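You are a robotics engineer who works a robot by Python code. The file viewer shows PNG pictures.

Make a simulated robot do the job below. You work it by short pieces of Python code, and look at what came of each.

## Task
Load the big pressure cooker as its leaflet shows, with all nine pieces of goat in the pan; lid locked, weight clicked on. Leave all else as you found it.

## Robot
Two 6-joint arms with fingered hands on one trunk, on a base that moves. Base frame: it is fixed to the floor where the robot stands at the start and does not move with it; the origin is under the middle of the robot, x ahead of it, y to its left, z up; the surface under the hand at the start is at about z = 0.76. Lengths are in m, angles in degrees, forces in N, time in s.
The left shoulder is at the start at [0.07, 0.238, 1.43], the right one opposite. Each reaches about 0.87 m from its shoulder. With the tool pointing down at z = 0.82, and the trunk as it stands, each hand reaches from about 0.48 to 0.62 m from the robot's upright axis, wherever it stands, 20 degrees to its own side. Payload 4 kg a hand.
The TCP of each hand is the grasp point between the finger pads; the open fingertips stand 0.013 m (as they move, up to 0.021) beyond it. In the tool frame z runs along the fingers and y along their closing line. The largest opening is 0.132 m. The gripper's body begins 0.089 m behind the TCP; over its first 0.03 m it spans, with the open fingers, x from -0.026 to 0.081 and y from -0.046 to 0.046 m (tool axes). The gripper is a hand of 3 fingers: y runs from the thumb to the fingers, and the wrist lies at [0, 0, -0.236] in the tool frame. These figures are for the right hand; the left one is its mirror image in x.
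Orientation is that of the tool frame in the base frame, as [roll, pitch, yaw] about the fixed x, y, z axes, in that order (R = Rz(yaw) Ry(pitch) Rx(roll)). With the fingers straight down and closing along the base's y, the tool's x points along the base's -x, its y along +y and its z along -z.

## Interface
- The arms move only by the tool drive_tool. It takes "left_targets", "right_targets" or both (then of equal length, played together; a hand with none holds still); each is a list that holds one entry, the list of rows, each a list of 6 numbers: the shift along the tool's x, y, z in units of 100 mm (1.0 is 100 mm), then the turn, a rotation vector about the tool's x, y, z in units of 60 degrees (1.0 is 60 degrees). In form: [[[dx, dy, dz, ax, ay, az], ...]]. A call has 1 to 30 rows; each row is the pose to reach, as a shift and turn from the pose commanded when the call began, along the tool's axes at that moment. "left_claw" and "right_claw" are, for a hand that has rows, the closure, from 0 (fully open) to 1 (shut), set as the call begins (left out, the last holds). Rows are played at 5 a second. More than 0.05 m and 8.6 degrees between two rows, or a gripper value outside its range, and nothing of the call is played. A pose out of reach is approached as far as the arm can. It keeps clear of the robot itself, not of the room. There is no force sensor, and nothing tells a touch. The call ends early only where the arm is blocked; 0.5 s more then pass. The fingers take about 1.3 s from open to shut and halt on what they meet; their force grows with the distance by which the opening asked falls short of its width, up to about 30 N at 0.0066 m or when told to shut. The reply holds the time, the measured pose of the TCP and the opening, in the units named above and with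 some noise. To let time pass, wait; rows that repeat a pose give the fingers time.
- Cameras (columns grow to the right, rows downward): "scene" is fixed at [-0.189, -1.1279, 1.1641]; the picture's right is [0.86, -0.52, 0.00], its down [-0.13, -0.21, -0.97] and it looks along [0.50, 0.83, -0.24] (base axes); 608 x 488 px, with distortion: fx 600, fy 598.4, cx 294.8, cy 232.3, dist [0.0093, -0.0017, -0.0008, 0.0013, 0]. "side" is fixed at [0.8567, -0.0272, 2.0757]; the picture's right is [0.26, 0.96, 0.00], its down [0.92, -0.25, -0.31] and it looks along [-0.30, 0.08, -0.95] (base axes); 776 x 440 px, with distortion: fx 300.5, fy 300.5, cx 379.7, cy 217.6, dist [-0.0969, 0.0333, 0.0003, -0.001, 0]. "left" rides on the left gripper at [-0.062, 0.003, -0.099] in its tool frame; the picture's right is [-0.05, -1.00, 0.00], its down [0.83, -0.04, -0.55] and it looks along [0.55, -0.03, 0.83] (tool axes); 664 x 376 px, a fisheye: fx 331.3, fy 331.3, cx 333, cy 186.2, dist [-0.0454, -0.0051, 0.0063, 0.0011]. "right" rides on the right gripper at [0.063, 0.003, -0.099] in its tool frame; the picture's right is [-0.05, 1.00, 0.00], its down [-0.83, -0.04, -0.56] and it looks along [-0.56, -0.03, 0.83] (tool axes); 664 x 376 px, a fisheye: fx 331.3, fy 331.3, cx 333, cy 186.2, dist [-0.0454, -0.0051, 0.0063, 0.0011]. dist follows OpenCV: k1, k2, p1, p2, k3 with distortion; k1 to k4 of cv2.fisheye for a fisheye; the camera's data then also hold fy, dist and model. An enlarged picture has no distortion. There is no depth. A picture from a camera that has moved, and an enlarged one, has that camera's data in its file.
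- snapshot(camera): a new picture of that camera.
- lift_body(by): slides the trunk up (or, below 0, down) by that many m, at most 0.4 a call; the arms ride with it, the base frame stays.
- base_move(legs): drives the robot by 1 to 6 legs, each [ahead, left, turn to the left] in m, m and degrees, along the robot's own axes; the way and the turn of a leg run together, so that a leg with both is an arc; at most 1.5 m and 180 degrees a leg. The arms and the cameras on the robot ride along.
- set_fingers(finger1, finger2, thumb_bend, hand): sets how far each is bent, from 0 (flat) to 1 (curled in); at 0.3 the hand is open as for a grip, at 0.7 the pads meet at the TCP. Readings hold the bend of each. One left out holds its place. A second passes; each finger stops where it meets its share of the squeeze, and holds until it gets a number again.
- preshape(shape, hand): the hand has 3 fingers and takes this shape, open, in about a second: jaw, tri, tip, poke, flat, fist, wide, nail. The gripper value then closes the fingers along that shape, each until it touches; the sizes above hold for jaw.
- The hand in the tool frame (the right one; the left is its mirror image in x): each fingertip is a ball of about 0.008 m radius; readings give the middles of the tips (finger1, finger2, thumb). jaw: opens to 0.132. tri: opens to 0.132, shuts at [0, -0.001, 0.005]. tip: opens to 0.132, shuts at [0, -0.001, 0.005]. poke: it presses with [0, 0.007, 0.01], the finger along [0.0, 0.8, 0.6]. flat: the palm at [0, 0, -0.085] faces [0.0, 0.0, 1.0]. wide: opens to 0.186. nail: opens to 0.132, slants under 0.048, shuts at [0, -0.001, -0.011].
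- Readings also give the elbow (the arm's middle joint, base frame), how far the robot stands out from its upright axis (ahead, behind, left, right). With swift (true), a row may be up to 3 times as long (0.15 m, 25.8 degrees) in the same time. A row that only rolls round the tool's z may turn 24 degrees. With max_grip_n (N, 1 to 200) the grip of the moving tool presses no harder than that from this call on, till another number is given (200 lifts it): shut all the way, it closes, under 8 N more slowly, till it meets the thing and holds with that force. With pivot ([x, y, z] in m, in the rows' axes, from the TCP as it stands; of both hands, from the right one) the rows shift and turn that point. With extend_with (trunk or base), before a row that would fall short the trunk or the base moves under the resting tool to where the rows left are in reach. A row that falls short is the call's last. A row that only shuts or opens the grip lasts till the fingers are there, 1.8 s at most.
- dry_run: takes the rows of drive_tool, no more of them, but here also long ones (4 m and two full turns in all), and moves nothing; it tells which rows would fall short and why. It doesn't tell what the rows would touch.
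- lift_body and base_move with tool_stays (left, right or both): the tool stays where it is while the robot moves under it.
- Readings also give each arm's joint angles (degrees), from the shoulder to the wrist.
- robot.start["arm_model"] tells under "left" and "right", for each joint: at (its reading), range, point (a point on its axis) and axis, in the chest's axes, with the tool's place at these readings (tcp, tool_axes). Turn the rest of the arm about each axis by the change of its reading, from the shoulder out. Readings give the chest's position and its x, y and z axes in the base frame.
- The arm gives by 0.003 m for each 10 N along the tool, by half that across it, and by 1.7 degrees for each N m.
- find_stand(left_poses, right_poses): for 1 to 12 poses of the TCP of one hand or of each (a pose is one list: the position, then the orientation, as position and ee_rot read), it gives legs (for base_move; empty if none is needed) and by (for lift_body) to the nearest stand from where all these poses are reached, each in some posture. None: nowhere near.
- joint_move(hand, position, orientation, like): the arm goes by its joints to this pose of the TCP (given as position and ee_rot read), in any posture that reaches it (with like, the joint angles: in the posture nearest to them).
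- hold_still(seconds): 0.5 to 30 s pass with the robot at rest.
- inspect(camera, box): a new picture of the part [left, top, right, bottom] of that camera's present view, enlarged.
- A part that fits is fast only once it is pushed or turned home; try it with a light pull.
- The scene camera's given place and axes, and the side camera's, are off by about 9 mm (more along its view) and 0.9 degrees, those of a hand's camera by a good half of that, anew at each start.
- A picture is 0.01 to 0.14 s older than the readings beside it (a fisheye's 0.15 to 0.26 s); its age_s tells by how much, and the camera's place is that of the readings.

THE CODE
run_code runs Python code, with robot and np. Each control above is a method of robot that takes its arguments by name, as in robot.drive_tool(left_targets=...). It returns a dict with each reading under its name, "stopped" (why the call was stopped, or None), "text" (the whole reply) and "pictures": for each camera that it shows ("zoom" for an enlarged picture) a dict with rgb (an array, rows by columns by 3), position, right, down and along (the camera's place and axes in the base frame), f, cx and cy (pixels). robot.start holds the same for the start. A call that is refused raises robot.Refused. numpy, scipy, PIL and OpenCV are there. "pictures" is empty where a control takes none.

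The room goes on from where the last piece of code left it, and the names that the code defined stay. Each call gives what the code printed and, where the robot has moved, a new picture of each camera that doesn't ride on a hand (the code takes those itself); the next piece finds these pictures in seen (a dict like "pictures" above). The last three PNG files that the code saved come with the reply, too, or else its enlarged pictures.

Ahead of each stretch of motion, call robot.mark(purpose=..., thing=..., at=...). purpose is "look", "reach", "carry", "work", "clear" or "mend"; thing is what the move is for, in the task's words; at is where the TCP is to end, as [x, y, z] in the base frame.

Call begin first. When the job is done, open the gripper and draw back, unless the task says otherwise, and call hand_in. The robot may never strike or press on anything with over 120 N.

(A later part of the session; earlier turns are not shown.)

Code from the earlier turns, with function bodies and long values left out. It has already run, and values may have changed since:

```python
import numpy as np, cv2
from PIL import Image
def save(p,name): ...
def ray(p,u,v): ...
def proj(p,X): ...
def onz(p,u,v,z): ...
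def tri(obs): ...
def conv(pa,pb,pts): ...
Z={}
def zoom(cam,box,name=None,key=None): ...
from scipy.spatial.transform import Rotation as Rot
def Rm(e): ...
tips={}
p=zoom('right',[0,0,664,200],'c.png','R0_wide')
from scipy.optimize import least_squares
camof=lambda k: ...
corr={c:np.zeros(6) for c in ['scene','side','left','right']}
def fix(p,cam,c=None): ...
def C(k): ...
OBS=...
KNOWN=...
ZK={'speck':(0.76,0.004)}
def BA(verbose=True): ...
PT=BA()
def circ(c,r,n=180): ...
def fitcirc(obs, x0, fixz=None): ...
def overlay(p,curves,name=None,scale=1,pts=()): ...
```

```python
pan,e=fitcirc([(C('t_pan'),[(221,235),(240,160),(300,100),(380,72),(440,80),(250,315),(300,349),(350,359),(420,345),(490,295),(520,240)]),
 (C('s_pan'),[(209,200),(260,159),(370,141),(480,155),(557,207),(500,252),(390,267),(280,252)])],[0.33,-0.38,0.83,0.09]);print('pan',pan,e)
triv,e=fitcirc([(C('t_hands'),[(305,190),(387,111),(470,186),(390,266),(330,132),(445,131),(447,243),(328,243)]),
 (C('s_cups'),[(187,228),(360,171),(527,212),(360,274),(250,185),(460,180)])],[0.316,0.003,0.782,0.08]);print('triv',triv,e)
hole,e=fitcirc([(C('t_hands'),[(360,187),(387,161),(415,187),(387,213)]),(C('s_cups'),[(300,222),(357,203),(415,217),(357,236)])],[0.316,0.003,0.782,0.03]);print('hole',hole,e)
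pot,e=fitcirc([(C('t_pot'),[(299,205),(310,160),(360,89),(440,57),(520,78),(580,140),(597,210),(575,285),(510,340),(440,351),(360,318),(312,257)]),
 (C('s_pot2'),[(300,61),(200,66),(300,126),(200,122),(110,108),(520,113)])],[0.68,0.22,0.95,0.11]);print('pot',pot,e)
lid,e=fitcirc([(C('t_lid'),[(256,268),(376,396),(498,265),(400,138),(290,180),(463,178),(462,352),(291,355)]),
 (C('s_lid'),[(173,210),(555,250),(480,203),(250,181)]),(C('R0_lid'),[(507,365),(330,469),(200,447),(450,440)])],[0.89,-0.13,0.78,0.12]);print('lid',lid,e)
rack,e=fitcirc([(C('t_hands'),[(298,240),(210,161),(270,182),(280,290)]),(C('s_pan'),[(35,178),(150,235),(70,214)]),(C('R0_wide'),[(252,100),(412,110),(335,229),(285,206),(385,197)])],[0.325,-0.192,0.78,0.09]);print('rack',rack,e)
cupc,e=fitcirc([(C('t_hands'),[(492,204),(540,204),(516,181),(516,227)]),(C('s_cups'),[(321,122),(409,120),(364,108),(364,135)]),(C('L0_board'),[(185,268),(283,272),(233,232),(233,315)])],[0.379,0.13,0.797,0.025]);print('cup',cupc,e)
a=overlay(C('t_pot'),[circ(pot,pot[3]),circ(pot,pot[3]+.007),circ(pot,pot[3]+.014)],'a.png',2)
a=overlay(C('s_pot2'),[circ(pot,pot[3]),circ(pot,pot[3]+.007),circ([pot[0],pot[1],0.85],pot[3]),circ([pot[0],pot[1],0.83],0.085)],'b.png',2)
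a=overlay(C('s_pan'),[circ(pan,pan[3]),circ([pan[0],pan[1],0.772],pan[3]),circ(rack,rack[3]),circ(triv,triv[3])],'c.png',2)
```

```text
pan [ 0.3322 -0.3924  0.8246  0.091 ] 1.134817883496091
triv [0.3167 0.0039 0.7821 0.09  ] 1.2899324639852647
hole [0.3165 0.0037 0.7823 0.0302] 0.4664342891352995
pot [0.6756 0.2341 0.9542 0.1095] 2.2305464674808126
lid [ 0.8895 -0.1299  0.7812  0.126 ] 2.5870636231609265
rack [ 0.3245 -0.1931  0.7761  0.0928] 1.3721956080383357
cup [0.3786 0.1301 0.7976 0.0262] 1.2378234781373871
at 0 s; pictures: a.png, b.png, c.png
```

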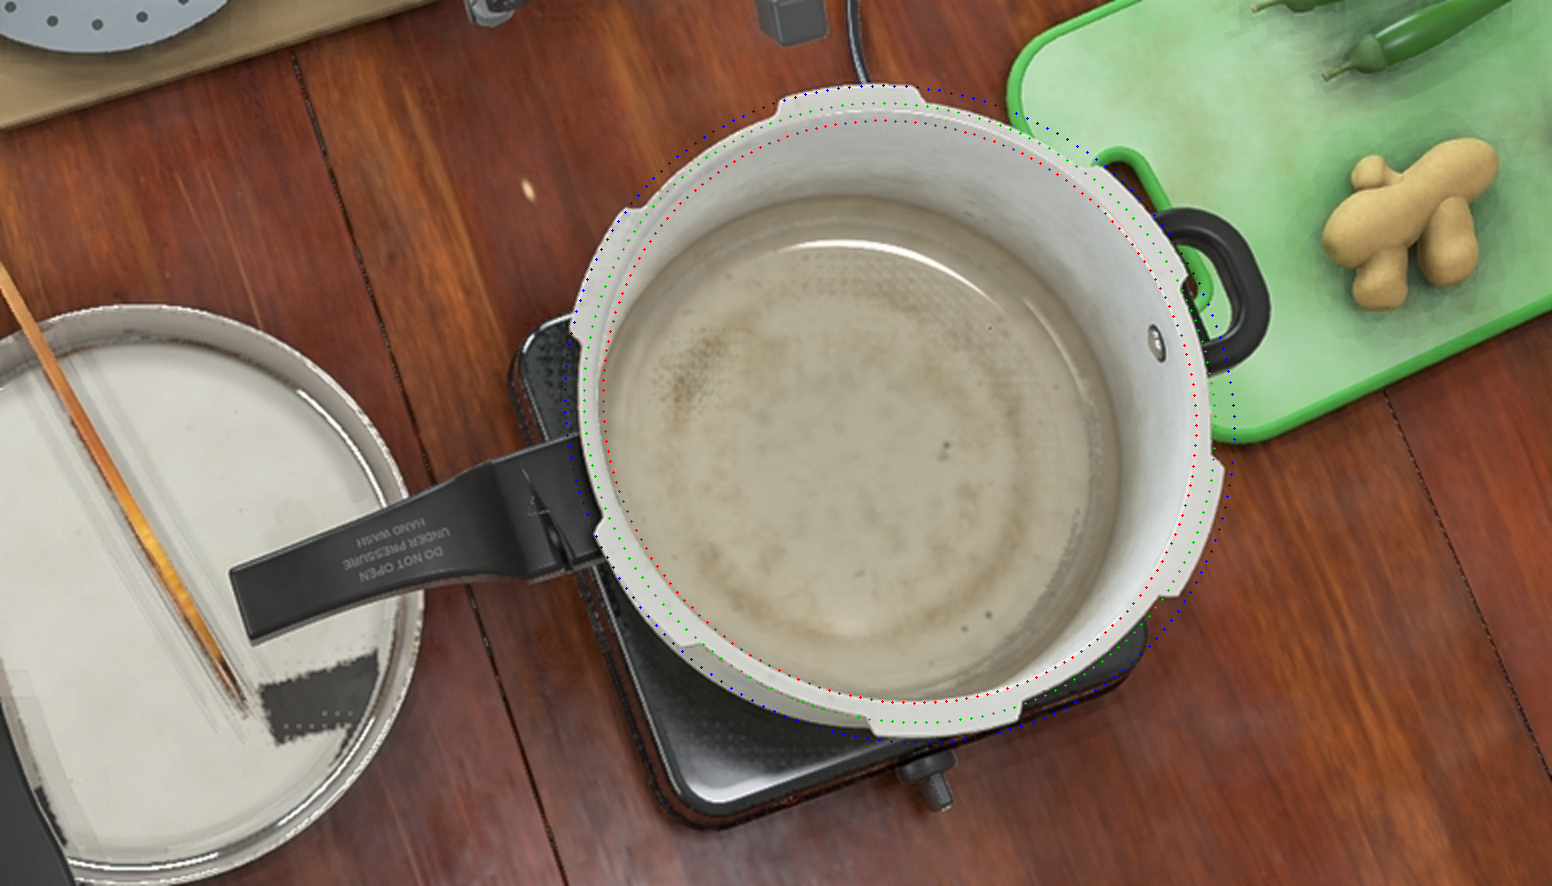

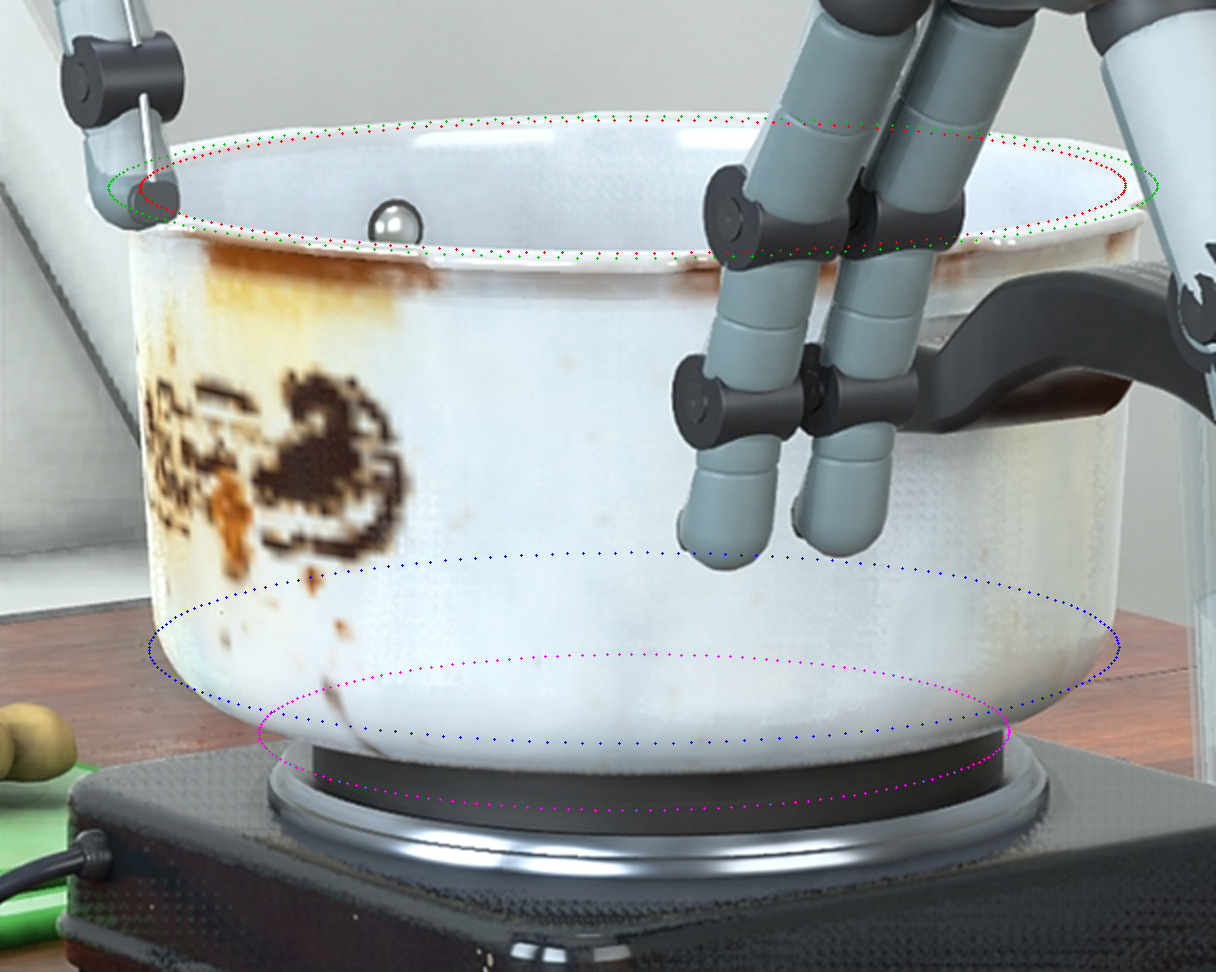

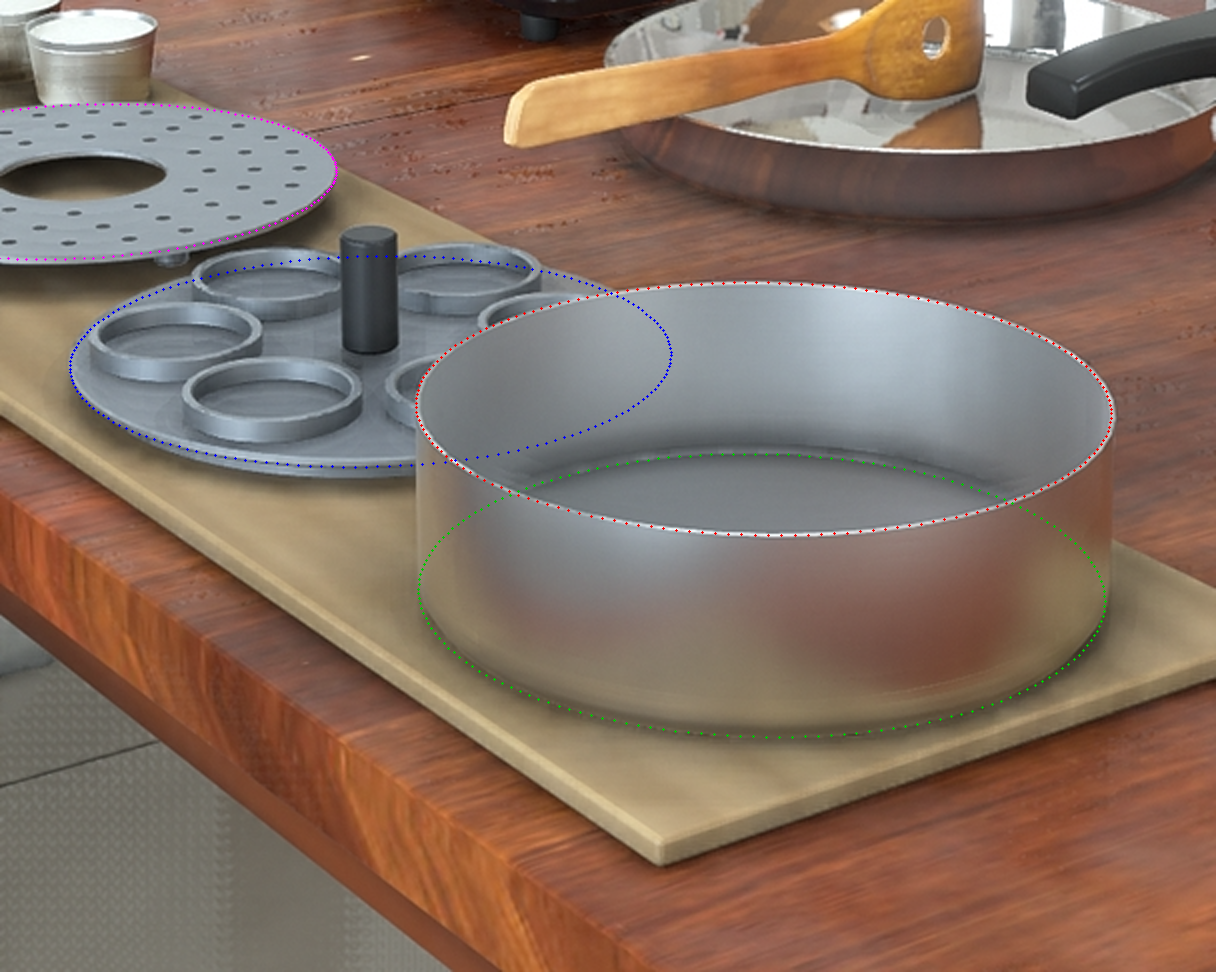

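```python
zoom('side',[80,60,480,440],'a.png','t_room')
zoom('side',[225,260,305,340],'b.png','t_goat')
zoom('side',[290,90,400,200],'c.png','t_base')
ps=fix(robot.start['pictures']['side'],'side')
K=np.array([[300.5,0,379.7],[0,300.5,217.6],[0,0,1]]);D=np.array([-0.0969,0.0333,0.0003,-0.001,0])
def side_raw(u,v,z):
    q=cv2.undistortPoints(np.array([[[u,v]]],float),K,D,P=K)[0,0]
    return onz(ps,q[0],q[1],z)
for n,(u,v,z) in dict(c1=(219,214,.761),c2=(255,418,.761),c3=(646,277,.761),c4=(554,118,.761),wallR1=(105,200,0),wallR2=(108,430,0),wallL=(570,315,0),wallL2=(632,435,0),bench1=(110,170,0),bench2=(180,150,0),jug=(469,317,.9),plate=(358,266,.79)).items(): print(n,side_raw(u,v,z))
```

```text
c1 [ 0.2176 -0.6344  0.761 ]
c2 [ 1.1042 -0.6008  0.761 ]
c3 [1.0438 1.1931 0.761 ]
c4 [0.1458 1.1533 0.761 ]
wallR1 [-0.525  -1.8815  0.    ]
wallR2 [ 1.0831 -1.8396  0.    ]
wallL [1.2223 1.2263 0.    ]
wallL2 [1.992  1.2926 0.    ]
bench1 [-0.789 -1.848  0.   ]
bench2 [-0.805  -1.2579  0.    ]
jug [0.9531 0.2973 0.9   ]
plate [ 0.633  -0.0588  0.79  ]
at 0 s; pictures: a.png, b.png, c.png
```

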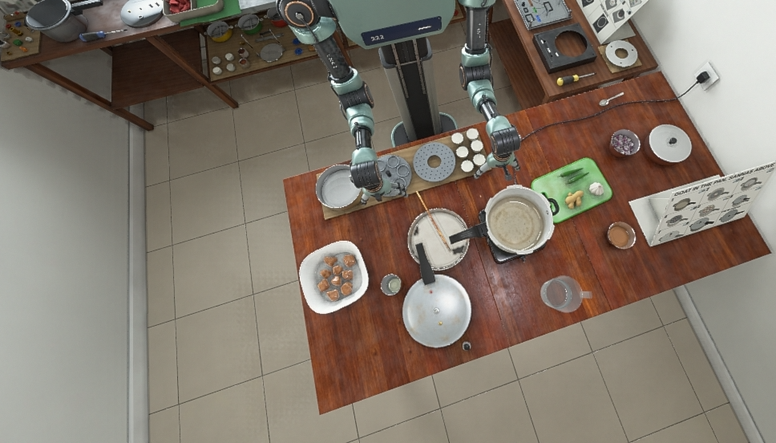

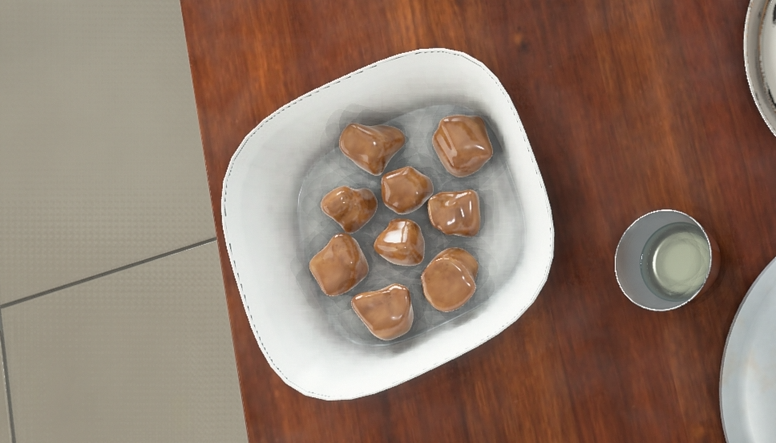

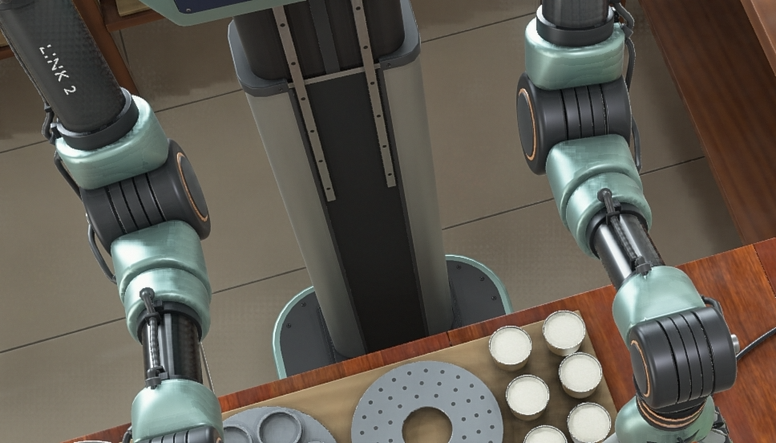

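```python
AM=robot.start['arm_model']
IDX=[0,1,3,4,5,6]
def fk(h,q):
    m=AM[h];R=np.eye(3);t=np.zeros(3);pts=[]
    for i in range(7):
        p=np.array(m['point'][i]);pts.append(R@p+t)
        if i==2: continue
        a=np.array(m['axis'][i]);a=a/np.linalg.norm(a)
        Ri=cv2.Rodrigues(a*np.radians(q[i]-m['at'][i]))[0]
        t=R@(p-Ri@p)+t;R=R@Ri
    return R@np.array(m['tcp'])+t,R@np.array(m['tool_axes']).T,pts
def Rz(a): return Rot.from_euler('z',a,degrees=True).as_matrix()
def ik(h,P,R,stand,q0=None):
    # stand=(x,y,heading,chest z)
    m=AM[h];Rc=Rz(stand[2]);pc=np.array([stand[0],stand[1],stand[3]])
    Pl=Rc.T@(np.array(P)-pc);Rl=Rc.T@R
    q=np.array(m['at'] if q0 is None else q0,float)
    lo=np.array([m['range'][i][0] for i in IDX]);hi=np.array([m['range'][i][1] for i in IDX])
    def res(x):
        qq=q.copy();qq[IDX]=x;p,r,_=fk(h,qq)
        return np.concatenate([(p-Pl)*1000,cv2.Rodrigues(r@Rl.T)[0].ravel()*300])
    s=least_squares(res,np.clip(q[IDX],lo+.01,hi-.01),bounds=(lo,hi),max_nfev=40)
    q[IDX]=s.x
    marg=np.minimum(s.x-lo,hi-s.x).min()
    return q,float(np.linalg.norm(s.fun)),float(marg)
def down(yaw=0): return Rz(yaw)@Rm([180,0,180])
for cz in [1.49,1.43,1.35,1.28]:
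  for z in [0.79,0.87,1.0]:
    s=''
    for x in np.arange(0.15,0.75,0.05):
        q,e,mg=ik('left',[x,0.2,z],down(0),(0,0,0,cz)); s+=f"{x:.2f}:{'%3d'%mg if e<1 else '  -'} "
    print(cz,z,s)
for cz in [1.43,1.35]:
  for x in [0.3,0.4,0.5]:
    s=''
    for y in np.arange(-0.15,0.6,0.05):
        q,e,mg=ik('left',[x,y,0.82],down(0),(0,0,0,cz)); s+=f"{y:.2f}:{'%3d'%mg if e<1 else '  -'} "
    print(cz,x,s)
p=zoom('scene',[0,150,150,300],'a.png','s_col')
p=zoom('scene',[0,0,300,240],'b.png','s_chest')
```

```text
1.49 0.79 0.15: 16 0.20: 16 0.25: 17 0.30: 17 0.35: 18 0.40: 18 0.45: 19 0.50: 18 0.55:  - 0.60:  - 0.65:  - 0.70:  - 
1.49 0.87 0.15: 13 0.20: 13 0.25: 14 0.30: 15 0.35: 16 0.40: 17 0.45: 18 0.50: 18 0.55: 19 0.60:  - 0.65:  - 0.70:  - 
1.49 1.0 0.15:  0 0.20:  3 0.25:  6 0.30:  9 0.35:  8 0.40:  8 0.45:  9 0.50: 11 0.55: 16 0.60: 18 0.65: 15 0.70:  - 
1.43 0.79 0.15: 14 0.20: 14 0.25: 15 0.30: 16 0.35: 16 0.40: 17 0.45: 18 0.50: 18 0.55: 19 0.60:  - 0.65:  - 0.70:  - 
1.43 0.87 0.15:  8 0.20: 10 0.25: 11 0.30: 13 0.35: 14 0.40: 16 0.45: 17 0.50: 18 0.55: 18 0.60: 19 0.65:  - 0.70:  - 
1.43 1.0 0.15:  - 0.20:  - 0.25:  0 0.30:  0 0.35:  - 0.40:  - 0.45:  - 0.50:  1 0.55:  6 0.60: 12 0.65: 19 0.70:  - 
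1.35 0.79 0.15:  8 0.20: 10 0.25: 11 0.30: 13 0.35: 14 0.40: 16 0.45: 17 0.50: 18 0.55: 18 0.60: 19 0.65:  - 0.70:  - 
1.35 0.87 0.15:  - 0.20:  1 0.25:  5 0.30:  8 0.35:  6 0.40:  6 0.45:  7 0.50: 10 0.55: 14 0.60: 18 0.65: 19 0.70:  - 
1.35 1.0 0.15:  - 0.20:  - 0.25:  - 0.30:  - 0.35:  - 0.40:  - 0.45:  - 0.50:  - 0.55:  - 0.60:  0 0.65:  9 0.70:  - 
1.28 0.79 0.15:  0 0.20:  3 0.25:  6 0.30:  9 0.35:  8 0.40:  8 0.45:  9 0.50: 11 0.55: 16 0.60: 18 0.65: 15 0.70:  - 
1.28 0.87 0.15:  - 0.20:  - 0.25:  - 0.30:  - 0.35:  - 0.40:  - 0.45:  - 0.50:  - 0.55:  2 0.60:  9 0.65: 18 0.70:  - 
1.28 1.0 0.15:  - 0.20:  - 0.25:  - 0.30:  - 0.35:  - 0.40:  - 0.45:  - 0.50:  - 0.55:  - 0.60:  - 0.65:  0 0.70: 18 
1.43 0.3 -0.15:  - -0.10:  - -0.05:  - 0.00:  - 0.05:  - 0.10:  - 0.15:  5 0.20: 15 0.25: 25 0.30: 32 0.35: 35 0.40: 39 0.45: 44 0.50: 47 0.55: 49 
1.43 0.4 -0.15:  - -0.10:  - -0.05:  - 0.00:  - 0.05:  - 0.10:  2 0.15:  9 0.20: 17 0.25: 24 0.30: 30 0.35: 32 0.40: 34 0.45: 37 0.50: 40 0.55: 43 
1.43 0.5 -0.15:  - -0.10:  - -0.05:  - 0.00:  - 0.05:  2 0.10:  7 0.15: 12 0.20: 18 0.25: 24 0.30: 30 0.35: 35 0.40: 38 0.45: 41 0.50: 27 0.55:  - 
1.35 0.3 -0.15:  - -0.10:  - -0.05:  - 0.00:  - 0.05:  - 0.10:  - 0.15:  - 0.20: 11 0.25: 16 0.30: 19 0.35: 25 0.40: 32 0.45: 38 0.50: 37 0.55: 37 
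1.35 0.4 -0.15:  - -0.10:  - -0.05:  - 0.00:  - 0.05:  - 0.10:  - 0.15:  5 0.20: 15 0.25: 14 0.30: 16 0.35: 19 0.40: 23 0.45: 27 0.50: 31 0.55: 34 
1.35 0.5 -0.15:  - -0.10:  - -0.05:  - 0.00:  - 0.05:  - 0.10:  4 0.15: 10 0.20: 17 0.25: 18 0.30: 19 0.35: 21 0.40: 23 0.45: 26 0.50: 29 0.55: 34
at 0 s; pictures: a.png, b.png
```

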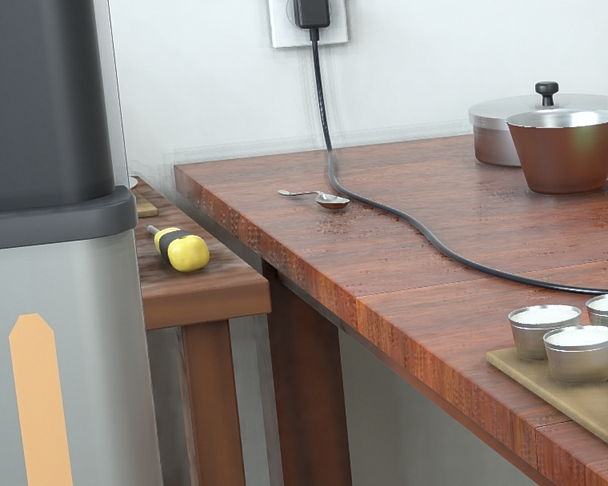

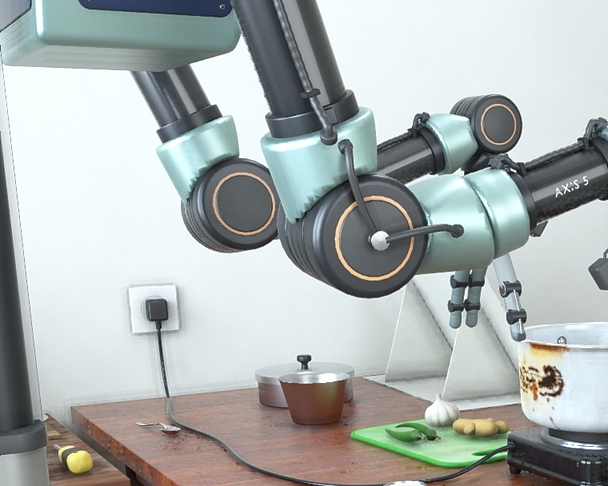

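```python
p=zoom('scene',[0,380,420,488],'a.png','s_floor')
p=zoom('side',[400,60,560,170],'b.png','t_sidetab')
print('col corner',tri([(C('t_base'),283,88),(C('s_col'),128,190)]))
for z in [0.15,0.25]:
    print(z,onz(C('t_base'),275,340,z),onz(C('t_base'),510,305,z),onz(C('t_base'),310,290,z))
w,e=fitcirc([(C('t_pot'),[(425,97),(558,220),(345,125),(510,130),(535,305)])],[0.676,0.233,0.87,0.11],fixz=0.87);print(w,e)
overlay(C('t_pot'),[circ([0.675,0.233,z],0.11) for z in (0.85,0.865,0.88)],'c.png',2);
```

```text
col corner (array([-0.0534, -0.0556,  0.9669]), [0.001316452901861279, 0.0013164529018612294])
0.15 [-0.1923 -0.2042  0.15  ] [-0.1464  0.2241  0.15  ] [-0.2747 -0.1215  0.15  ]
0.25 [-0.1377 -0.1949  0.25  ] [-0.0943  0.2111  0.25  ] [-0.2159 -0.1165  0.25  ]
[0.6739 0.2331 0.87   0.1024] 0.4039768766001287
at 0 s; pictures: a.png, b.png, c.png
```

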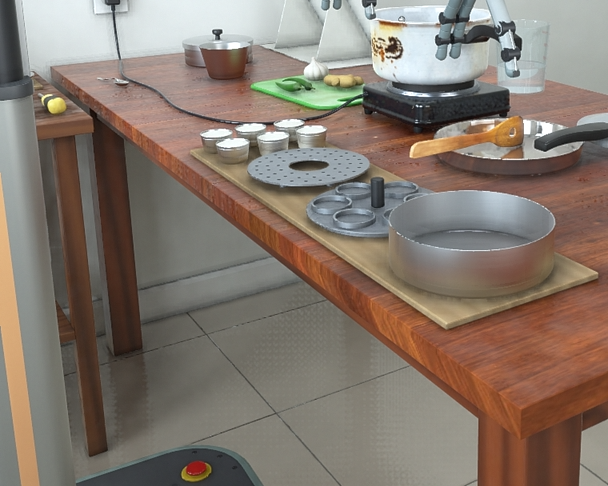

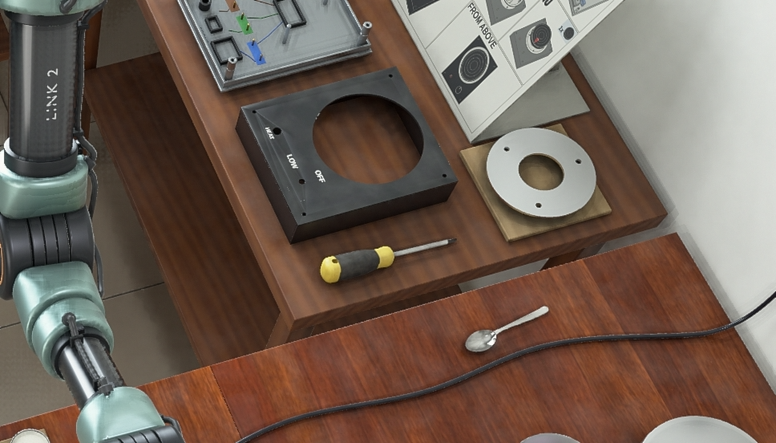

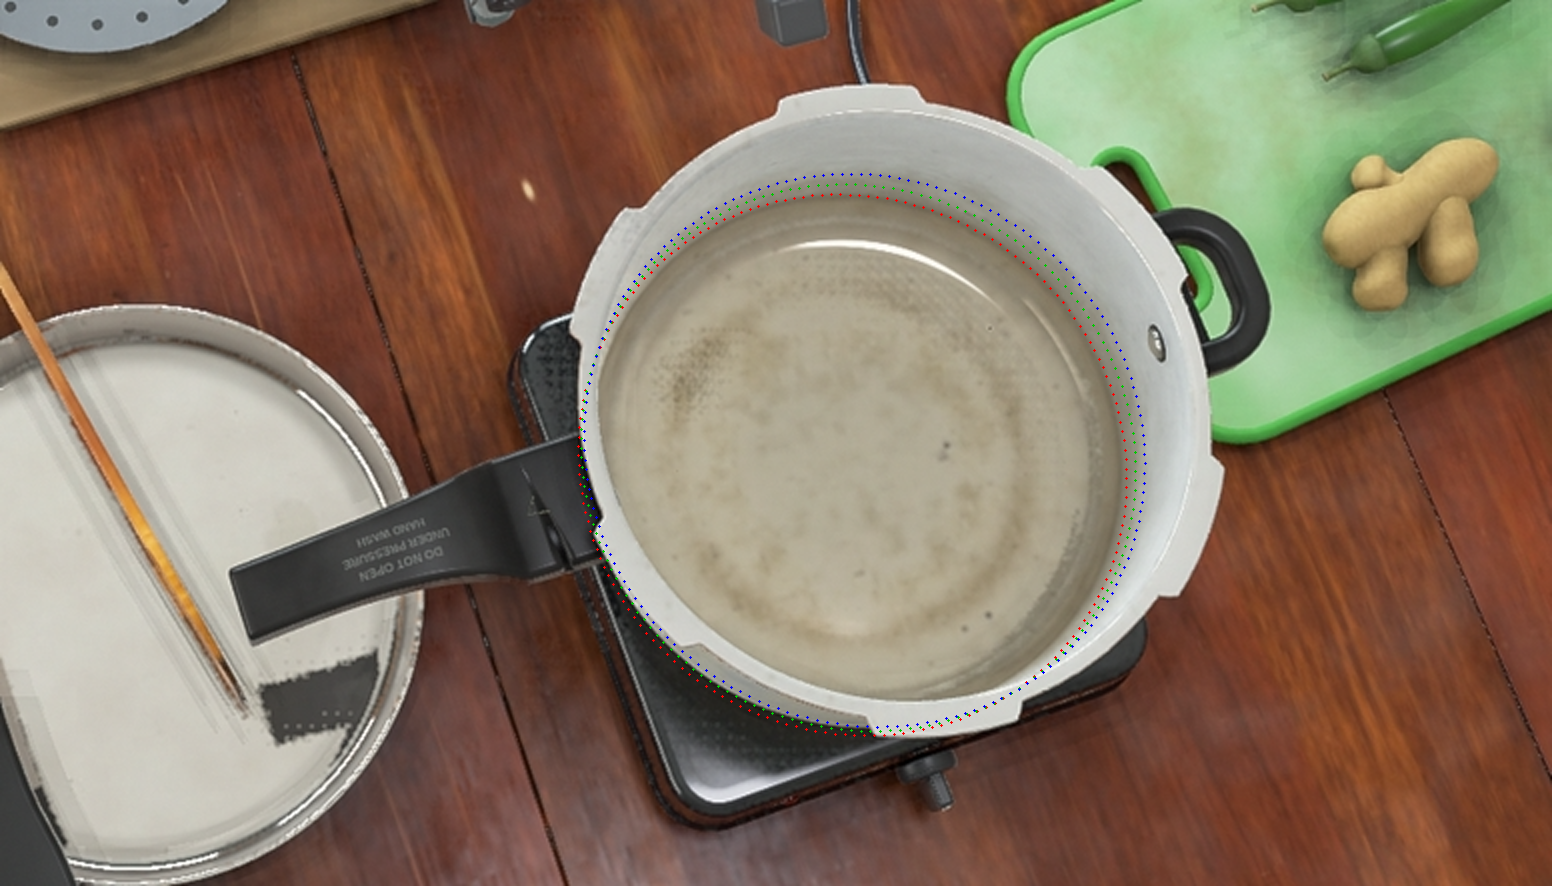

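```python
from scipy.spatial.transform import Slerp
print('side table',tri([(C('t_sidetab'),293,320),(C('s_col'),268,279)]))
ST=dict(robot.start); CMD={}
def upd(r):
    for k,v in r.items():
        if k not in('pictures','text'): ST[k]=v
    return r
def meas(h): return np.array(ST[h+'_position'],float),Rm(ST[h+'_ee_rot'])
def sync(*hs):
    for h in hs or ('left','right'): CMD[h]=meas(h)
sync()
def stand(): 
    s=ST['robot x, y, heading'];return (s[0],s[1],s[2],ST['chest position'][2])
def dense(P0,R0,wps,blend):
    Ps=[np.array(P0,float)]+[np.array(w[0],float) for w in wps];Rs=[R0]
    for w in wps: Rs.append(Rs[-1] if w[1] is None else w[1])
    sl=Slerp(np.arange(len(Rs)),Rot.from_matrix(np.array(Rs)))
    n=len(Ps)-1;L=[max(np.linalg.norm(Ps[i+1]-Ps[i]),1e-6) for i in range(n)]
    bl=[0]+[min(wps[i-1][2] if len(wps[i-1])>2 else blend,L[i-1]*.5,L[i]*.5) for i in range(1,n)]+[0]
    P=[];U=[]
    for i in range(n):
        a=bl[i]/L[i];b=1-bl[i+1]/L[i]
        for s in np.linspace(a,b,40): P.append(Ps[i]+(Ps[i+1]-Ps[i])*s);U.append(i+s)
        if i<n-1 and bl[i+1]>0:
            A=P[-1];c=bl[i+1]/L[i+1];B=Ps[i+1]+(Ps[i+2]-Ps[i+1])*c
            for s in np.linspace(0,1,25)[1:-1]:
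                P.append((1-s)**2*A+2*s*(1-s)*Ps[i+1]+s*s*B);U.append((1-s)**2*(i+b)+2*s*(1-s)*(i+1)+s*s*(i+1+c))
    return np.array(P),np.clip(np.array(U),0,n),sl
def plan(h,wps,v=0.04,w=7.5,blend=0.04,n=None,ease=(2,3),start=None):
    P0,R0=CMD[h] if start is None else start
    P,U,sl=dense(P0,R0,wps,blend);Rr=sl(U)
    ds=np.maximum(np.linalg.norm(np.diff(P,axis=0),axis=1)/v,np.degrees((Rr[1:]*Rr[:-1].inv()).magnitude())/w)+1e-9
    s=np.concatenate([[0],np.cumsum(ds)]);T=s[-1]
    def prof(N):
        k=np.arange(N);return np.minimum(1,np.minimum((k+1)/(ease[0]+.5),(N-k)/(ease[1]+.5)))
    N=1
    while prof(N).sum()<T: N+=1
    if n: N=max(N,n)
    st=np.cumsum(prof(N));st*=T/st[-1]
    Pn=np.stack([np.interp(st,s,P[:,j]) for j in range(3)],1);Rn=sl(np.clip(np.interp(st,s,U),0,U[-1])).as_matrix()
    return list(zip(Pn,Rn))
def torows(h,poses):
    P0,R0=CMD[h]
    return [[*map(float,R0.T@(P-P0)*10),*map(float,np.degrees(Rot.from_matrix(R0.T@R).as_rotvec())/60)] for P,R in poses]
def show(r,hs):
    for h in hs:
        P,R=meas(h);print(h,'pos',P,'err mm',((P-CMD[h][0])*1000).round(1),'rot err',np.degrees(Rot.from_matrix(R@CMD[h][1].T).as_rotvec()).round(1),'gap',ST[h+'_finger_gap'],'q',ST[h+'_joint angles'])
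    print('t',ST['time_s'],'stand',np.round(stand(),3),'stopped',r['stopped'])
def play(poses,claw=None,quiet=False,**kw):
    # poses: {hand:[(P,R)...]}
    N=max(len(v) for v in poses.values());poses={h:v+[v[-1]]*(N-len(v)) for h,v in poses.items()}
    for i in range(0,N,30):
        a=dict(kw)
        for h,v in poses.items():
            a[h+'_targets']=[torows(h,v[i:i+30])]
            if claw and claw.get(h) is not None and i==0: a[h+'_claw']=float(claw[h])
        r=upd(robot.drive_tool(**a))
        for h,v in poses.items(): CMD[h]=v[i:i+30][-1]
        if r['stopped']:
            show(r,poses);print(r['text']);sync(*poses);raise RuntimeError('stopped: '+str(r['stopped']))
    if not quiet: show(r,poses)
    return r
def go(h,wps,claw=None,v=0.04,w=7.5,blend=0.04,n=None,ease=(2,3),**kw):
    return play({h:plan(h,wps,v,w,blend,n,ease)},{h:claw},**kw)
def grip(h,claw,**kw): return play({h:[CMD[h]]},{h:claw},**kw)
def dry(h,wps,**kw):
    ps=plan(h,wps,**kw)
    if len(ps)>30: ps=[ps[int(i)] for i in np.linspace(0,len(ps)-1,30)]
    print(robot.dry_run(**{h+'_targets':[torows(h,ps)]})['text'])
def chk(h,items,st):
    q=None
    for n,P,R in items:
        q,e,m=ik(h,P,R,st,q);print(' ',h,n,'ok' if e<1 else 'FAIL %.0f'%e,'marg %.0f'%m,q.round(0))
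POT=np.array([0.6752,0.2335])
for st in [(0.16,-0.18,0,1.43),(0.16,-0.17,0,1.46)]:
    print(st)
    chk('left',[('triv',[.317,.004,.787],down()),('up',[.317,.004,.86],down()),('mid',[.48,.11,1.0],down()),('over',[*POT,1.0],down()),('in',[*POT,.856],down())],st)
    chk('right',[('bowl',[.72,-.47,.78],down()),('bowl2',[.62,-.42,.78],down()),('up',[.66,-.45,.9],down()),('pan',[.332,-.392,.80],down()),('panup',[.332,-.392,.9],down())],st)
print(onz(C('t_goat'),382,312,.785),onz(C('t_goat'),462,145,.785),onz(C('t_goat'),340,265,.785),onz(C('t_goat'),372,147,.785))
```

```text
side table (array([0.1302, 0.6   , 0.752 ]), [2.1757436259223085e-05, 2.175743625925818e-05])
(0.16, -0.18, 0, 1.43)
  left triv ok marg 11 [-42. -12.   0. 108. -10. -66.  86.]
  left up ok marg 4 [-48. -19.   0. 124. -13. -76.  79.]
  left mid ok marg 1 [ -13.   22.    0.  130.   23. -114.  105.]
  left over ok marg 9 [  23.   26.    0.   82.   25. -106.   86.]
  left in ok marg 33 [ 23.  20.   0.  56.  18. -82.  79.]
  right bowl FAIL 6 marg 9 [ 44.   5.   0.  11.   4. -55. -96.]
  right bowl2 FAIL 57 marg 0 [ 44.   0.   0.   2.   0. -52. -90.]
  right up FAIL 92 marg 0 [ 57.   4.   0.   2.   2. -69. -94.]
  right pan FAIL 214 marg 0 [ 23.  -6.   0.   2. -12. -46. -77.]
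  right panup FAIL 287 marg 0 [ 33.  -8.   0.   2. -11. -69. -76.]
(0.16, -0.17, 0, 1.46)
  left triv ok marg 10 [-39. -13.   0. 101. -11. -62.  87.]
  left up ok marg 5 [-46. -18.   0. 118. -14. -71.  81.]
  left mid ok marg 5 [ -15.   16.    0.  126.   16. -110.  100.]
  left over ok marg 13 [  22.   24.    0.   79.   23. -102.   86.]
  left in ok marg 39 [ 25.  18.   0.  49.  16. -76.  78.]
  right bowl FAIL 24 marg 9 [ 42.   5.   0.  11.   5. -51. -97.]
  right bowl2 FAIL 38 marg 0 [ 41.   1.   0.   2.   1. -47. -92.]
  right up FAIL 78 marg 0 [ 54.   5.   0.   2.   3. -65. -96.]
  right pan FAIL 190 marg 0 [ 20.  -3.   0.   2.  -8. -38. -82.]
  right panup FAIL 267 marg 0 [ 31.  -4.   0.   2.  -7. -62. -82.]
[ 0.7367 -0.4919  0.785 ] [ 0.6283 -0.4117  0.785 ] [ 0.6934 -0.5182  0.785 ] [ 0.6106 -0.4809  0.785 ]
at 0 s; pictures: none, as the robot has not moved
```

```python
def chk(h,items,st):
    for n,P,R in items:
        q,e,m=ik(h,P,R,st);print(' ',h,n,'ok' if e<1 else 'FAIL %.0f'%e,'marg %.0f'%m,q.round(0))
def base_to(x,y,hd,via=(),**kw):
    cur=np.array(stand()[:3]);legs=[]
    for t in list(via)+[(x,y,hd)]:
        t=np.array(t,float);dth=t[2]-cur[2]
        d=Rz(-cur[2])[:2,:2]@(t[:2]-cur[:2]);th=np.radians(dth)
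        if abs(th)>1e-4:
            V=np.array([[np.sin(th),-(1-np.cos(th))],[1-np.cos(th),np.sin(th)]])/th
            d=np.linalg.solve(V,d)
        legs.append([float(d[0]),float(d[1]),float(dth)]);cur=t
    r=upd(robot.base_move(legs=legs,**kw));sync();print(legs);show(r,['left','right']);return r
robot.mark(purpose='reach',thing='trivet',at=[0.3167,0.004,0.788])
r=base_to(0.165,-0.185,0,tool_stays='left')
print(r['text'])
```

```text
[[0.16194026122470462, -0.1831414124817147, -0.1]]
left pos [0.4943 0.2037 0.9824] err mm [0. 0. 0.] rot err [0. 0. 0.] gap 0.1317 q [-20.6, 55.2, 0.0, 121.0, 50.3, -88.5, 115.0]
right pos [ 0.6386 -0.387   0.9593] err mm [0. 0. 0.] rot err [0. 0. 0.] gap 0.1319 q [12.0, -6.3, 0.0, 96.5, -6.5, -108.5, -90.8]
t 5.7 stand [ 0.159 -0.18  -0.1    1.429] stopped None
time_s: 5.7
left_position: [0.4943, 0.2037, 0.9824]
left_ee_rot: [-179.9, 0.0, 179.6]
left_finger_gap: 0.1317
left_shape: jaw
left_bend: [0.3, 0.3, 0.3]
left_fingertips: [[-0.0116, 0.0733, 0.0045], [0.0116, 0.0741, 0.0052], [-0.0001, -0.0756, 0.0037]]
left_joint angles: [-20.6, 55.2, 0.0, 121.0, 50.3, -88.5, 115.0]
left_elbow: [0.1997, 0.3159, 1.2499]
right_position: [0.6386, -0.387, 0.9593]
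right_ee_rot: [-180.0, -0.1, 179.8]
right_finger_gap: 0.1319
right_shape: jaw
right_bend: [0.3, 0.3, 0.3]
right_fingertips: [[0.0119, 0.0742, 0.0044], [-0.0121, 0.0743, 0.0047], [0.0005, -0.0753, 0.0038]]
right_joint angles: [12.0, -6.3, 0.0, 96.5, -6.5, -108.5, -90.8]
right_elbow: [0.3282, -0.387, 1.1255]
trunk travel left (down, up): [-0.875, 0.065]
robot x, y, heading: [0.1593, -0.1803, -0.1]
stands out: [0.513, 0.26, 0.582, 0.297]
chest position: [0.1649, -0.1814, 1.429]
chest axes: [[1.0, -0.0043, -0.0014], [0.0043, 1.0, -0.0012], [0.0014, 0.0012, 1.0]]
at 6 s; pictures: scene, side
```

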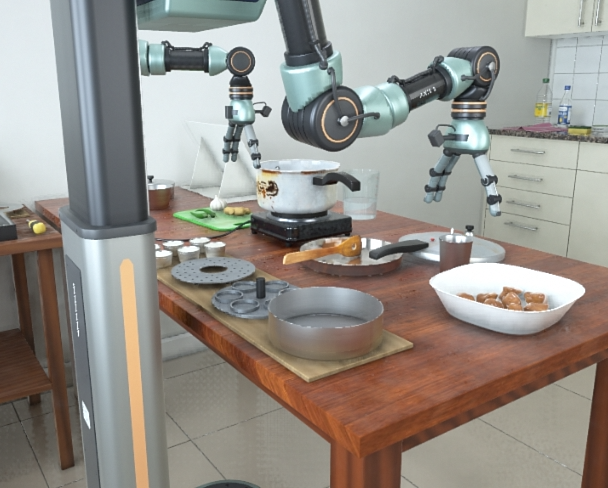

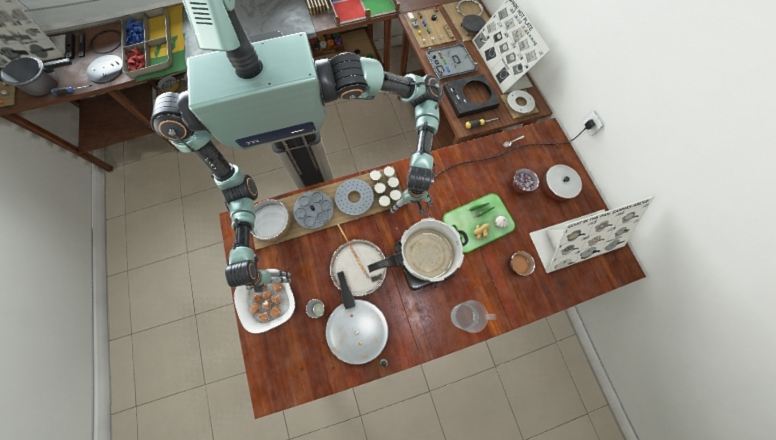

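```python
def stand(): 
    c=ST['chest position'];a=ST['chest axes'][0];return (c[0],c[1],float(np.degrees(np.arctan2(a[1],a[0]))),c[2])
def tipsw(h):
    P,R=meas(h);return np.array([P+R@np.array(t) for t in ST[h+'_fingertips']])
RAW={'scene':dict(K=np.array([[600,0,294.8],[0,598.4,232.3],[0,0,1.]]),D=np.array([0.0093,-0.0017,-0.0008,0.0013,0]),wh=(608,488)),
 'side':dict(K=K,D=D,wh=(776,440))}
def look(cam,X,size,name=None,key=None,curves=(),pts=(),scale=1):
    # enlarged picture around 3D point X, size = half height in m
    X=np.array(X,float)
    if cam in RAW:
        p=fix(robot.start['pictures'][cam],cam);d=X-p['position'];c=np.array([d@p['right'],d@p['down'],d@p['along']])
        uv=cv2.projectPoints(c[None],np.zeros(3),np.zeros(3),RAW[cam]['K'],RAW[cam]['D'])[0][0,0];f=RAW[cam]['K'][0,0];W,H=RAW[cam]['wh']
        s=f*size/np.linalg.norm(d)
    else:
        p=fix(robot.snapshot(camera=cam)['pictures'][cam],cam);d=X-p['position'];c=np.array([d@p['right'],d@p['down'],d@p['along']])
        uv=cv2.fisheye.projectPoints(c[None,None],np.zeros(3),np.zeros(3),np.array([[331.3,0,333],[0,331.3,186.2],[0,0,1.]]),np.array([-0.0454,-0.0051,0.0063,0.0011]))[0][0,0];W,H=664,376
        s=331.3*np.arctan(size/np.linalg.norm(d))
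    box=[int(np.clip(uv[0]-s,0,W-12)),int(np.clip(uv[1]-s,0,H-12)),int(np.clip(uv[0]+s,12,W)),int(np.clip(uv[1]+s,12,H))]
    p=robot.inspect(camera=cam,box=box)['pictures']['zoom']
    if key: Z[key]=p
    q=fix(p,cam)
    if name: overlay(q,curves,name,scale,pts)
    return q
look('scene',tipsw('right').mean(0),0.09,'a.png','s_rh2',pts=tipsw('right'))
look('right',[0.675,-0.47,0.78],0.12,'b.png','R1_goat')
look('scene',[0.675,0.15,0.93],0.13,'c.png','s_pot3')
dry('left',[([0.3167,0.004,0.85],down()),([0.3167,0.004,0.788],None)])
```

```text
left hand would fall short: row 8, 9, 10, 11 (row 8: the arm would meet the robot's body; short by 0.02 m and 0.0 degrees; no clear posture reaches the last pose from here; it does with the base -0.071 m ahead and -0.071 to the left; it does with the tool turned by [-15.0, 0.0, 0.0] degrees about the base axes; with extend_with the robot looks for a place from which the rows are in reach)
left fingertips at the last pose, as now bent (base frame): [[0.329, 0.077, 0.784], [0.305, 0.077, 0.785], [0.317, -0.072, 0.785]]
at 6 s; pictures: scene, side, a.png, b.png, c.png
```

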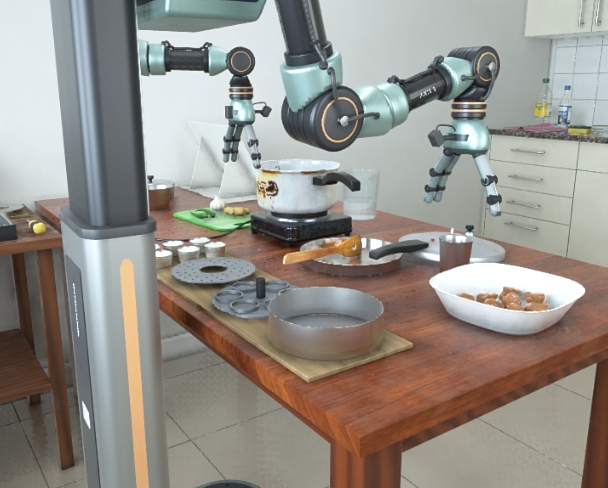

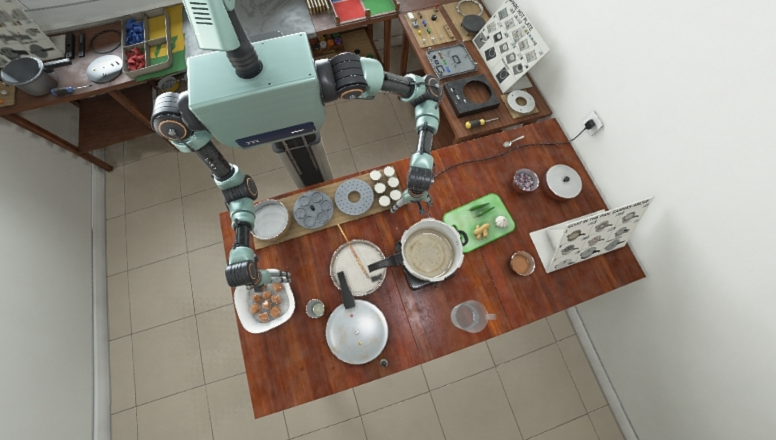

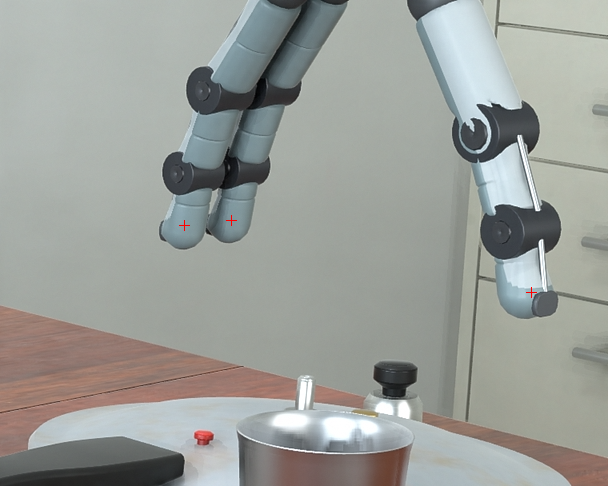

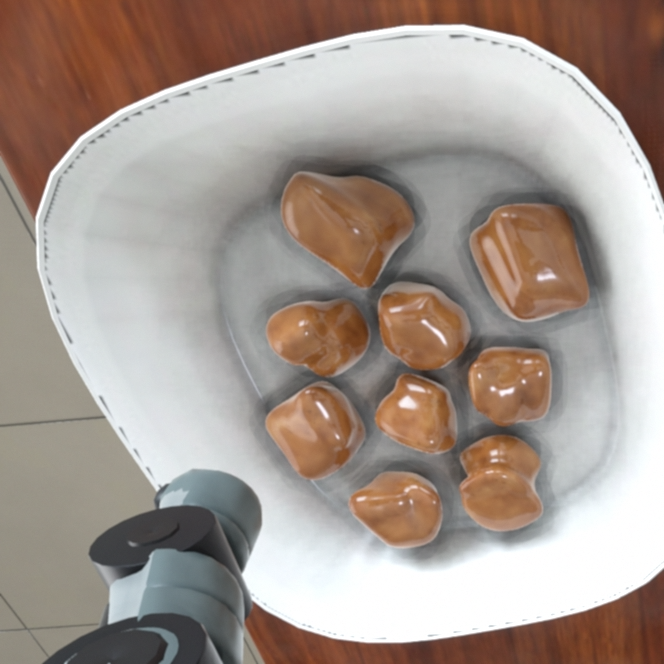

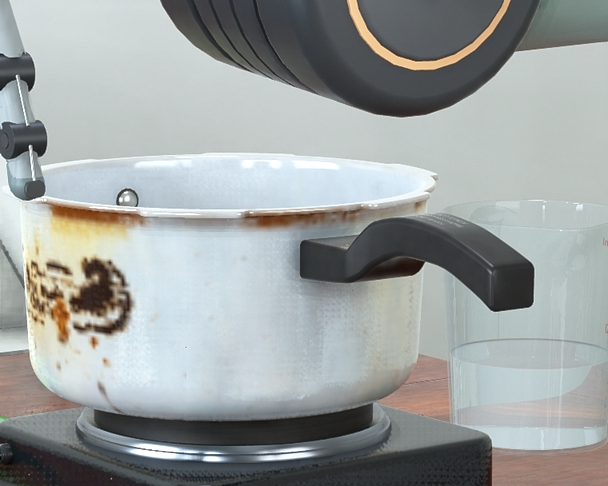

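```python
dry('right',[([0.50,-0.42,0.9],down()),([0.335,-0.40,0.87],down()),([0.335,-0.40,0.80],None)])
dry('right',[([0.50,-0.42,0.9],down()),([0.335,-0.35,0.87],down()),([0.335,-0.35,0.80],None)])
dry('right',[([0.73,-0.49,0.87],down()),([0.737,-0.492,0.78],None)])
E=[180,0,180]
poses=[[.317,.004,.787,*E],[.317,.004,.86,*E],[.332,-.392,.81,*E],[.332,-.392,.89,*E],[.325,-.193,.80,*E],[*POT,1.02,*E],[*POT,.856,*E]]
print(robot.find_stand(right_poses=poses)['text'])
cups=[[*PT[k][:2],.79,*E] for k in ['cA','cB','cE']]
print(robot.find_stand(right_poses=poses+cups)['text'])
print(robot.find_stand(left_poses=poses+cups)['text'])
```

```text
every row is in reach
right fingertips at the last pose, as now bent (base frame): [[0.322, -0.328, 0.795], [0.346, -0.328, 0.795], [0.334, -0.477, 0.796]]
right hand would fall short: row 7, 8, 9, 10, 11, 12 (row 7: the arm would meet the robot's body; short by 0.023 m and 0.0 degrees; no clear posture reaches the last pose from here; it does with the base 0.071 m ahead and 0.071 to the left; it does with the tool turned by [11.0, 11.0, 0.0] degrees about the base axes; with extend_with the robot looks for a place from which the rows are in reach)
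right fingertips at the last pose, as now bent (base frame): [[0.322, -0.278, 0.795], [0.346, -0.278, 0.795], [0.334, -0.427, 0.796]]
right hand would fall short: row 8, 9 (row 8: the arm is stretched; short by 0.013 m and 0.0 degrees; the last pose is in reach with the trunk moved by -0.15 m; with extend_with the robot looks for a place from which the rows are in reach)
right fingertips at the last pose, as now bent (base frame): [[0.724, -0.42, 0.775], [0.748, -0.42, 0.775], [0.736, -0.569, 0.776]]
legs: None
by: None
legs: None
by: None
legs: None
by: None
at 6 s; pictures: scene, side
```

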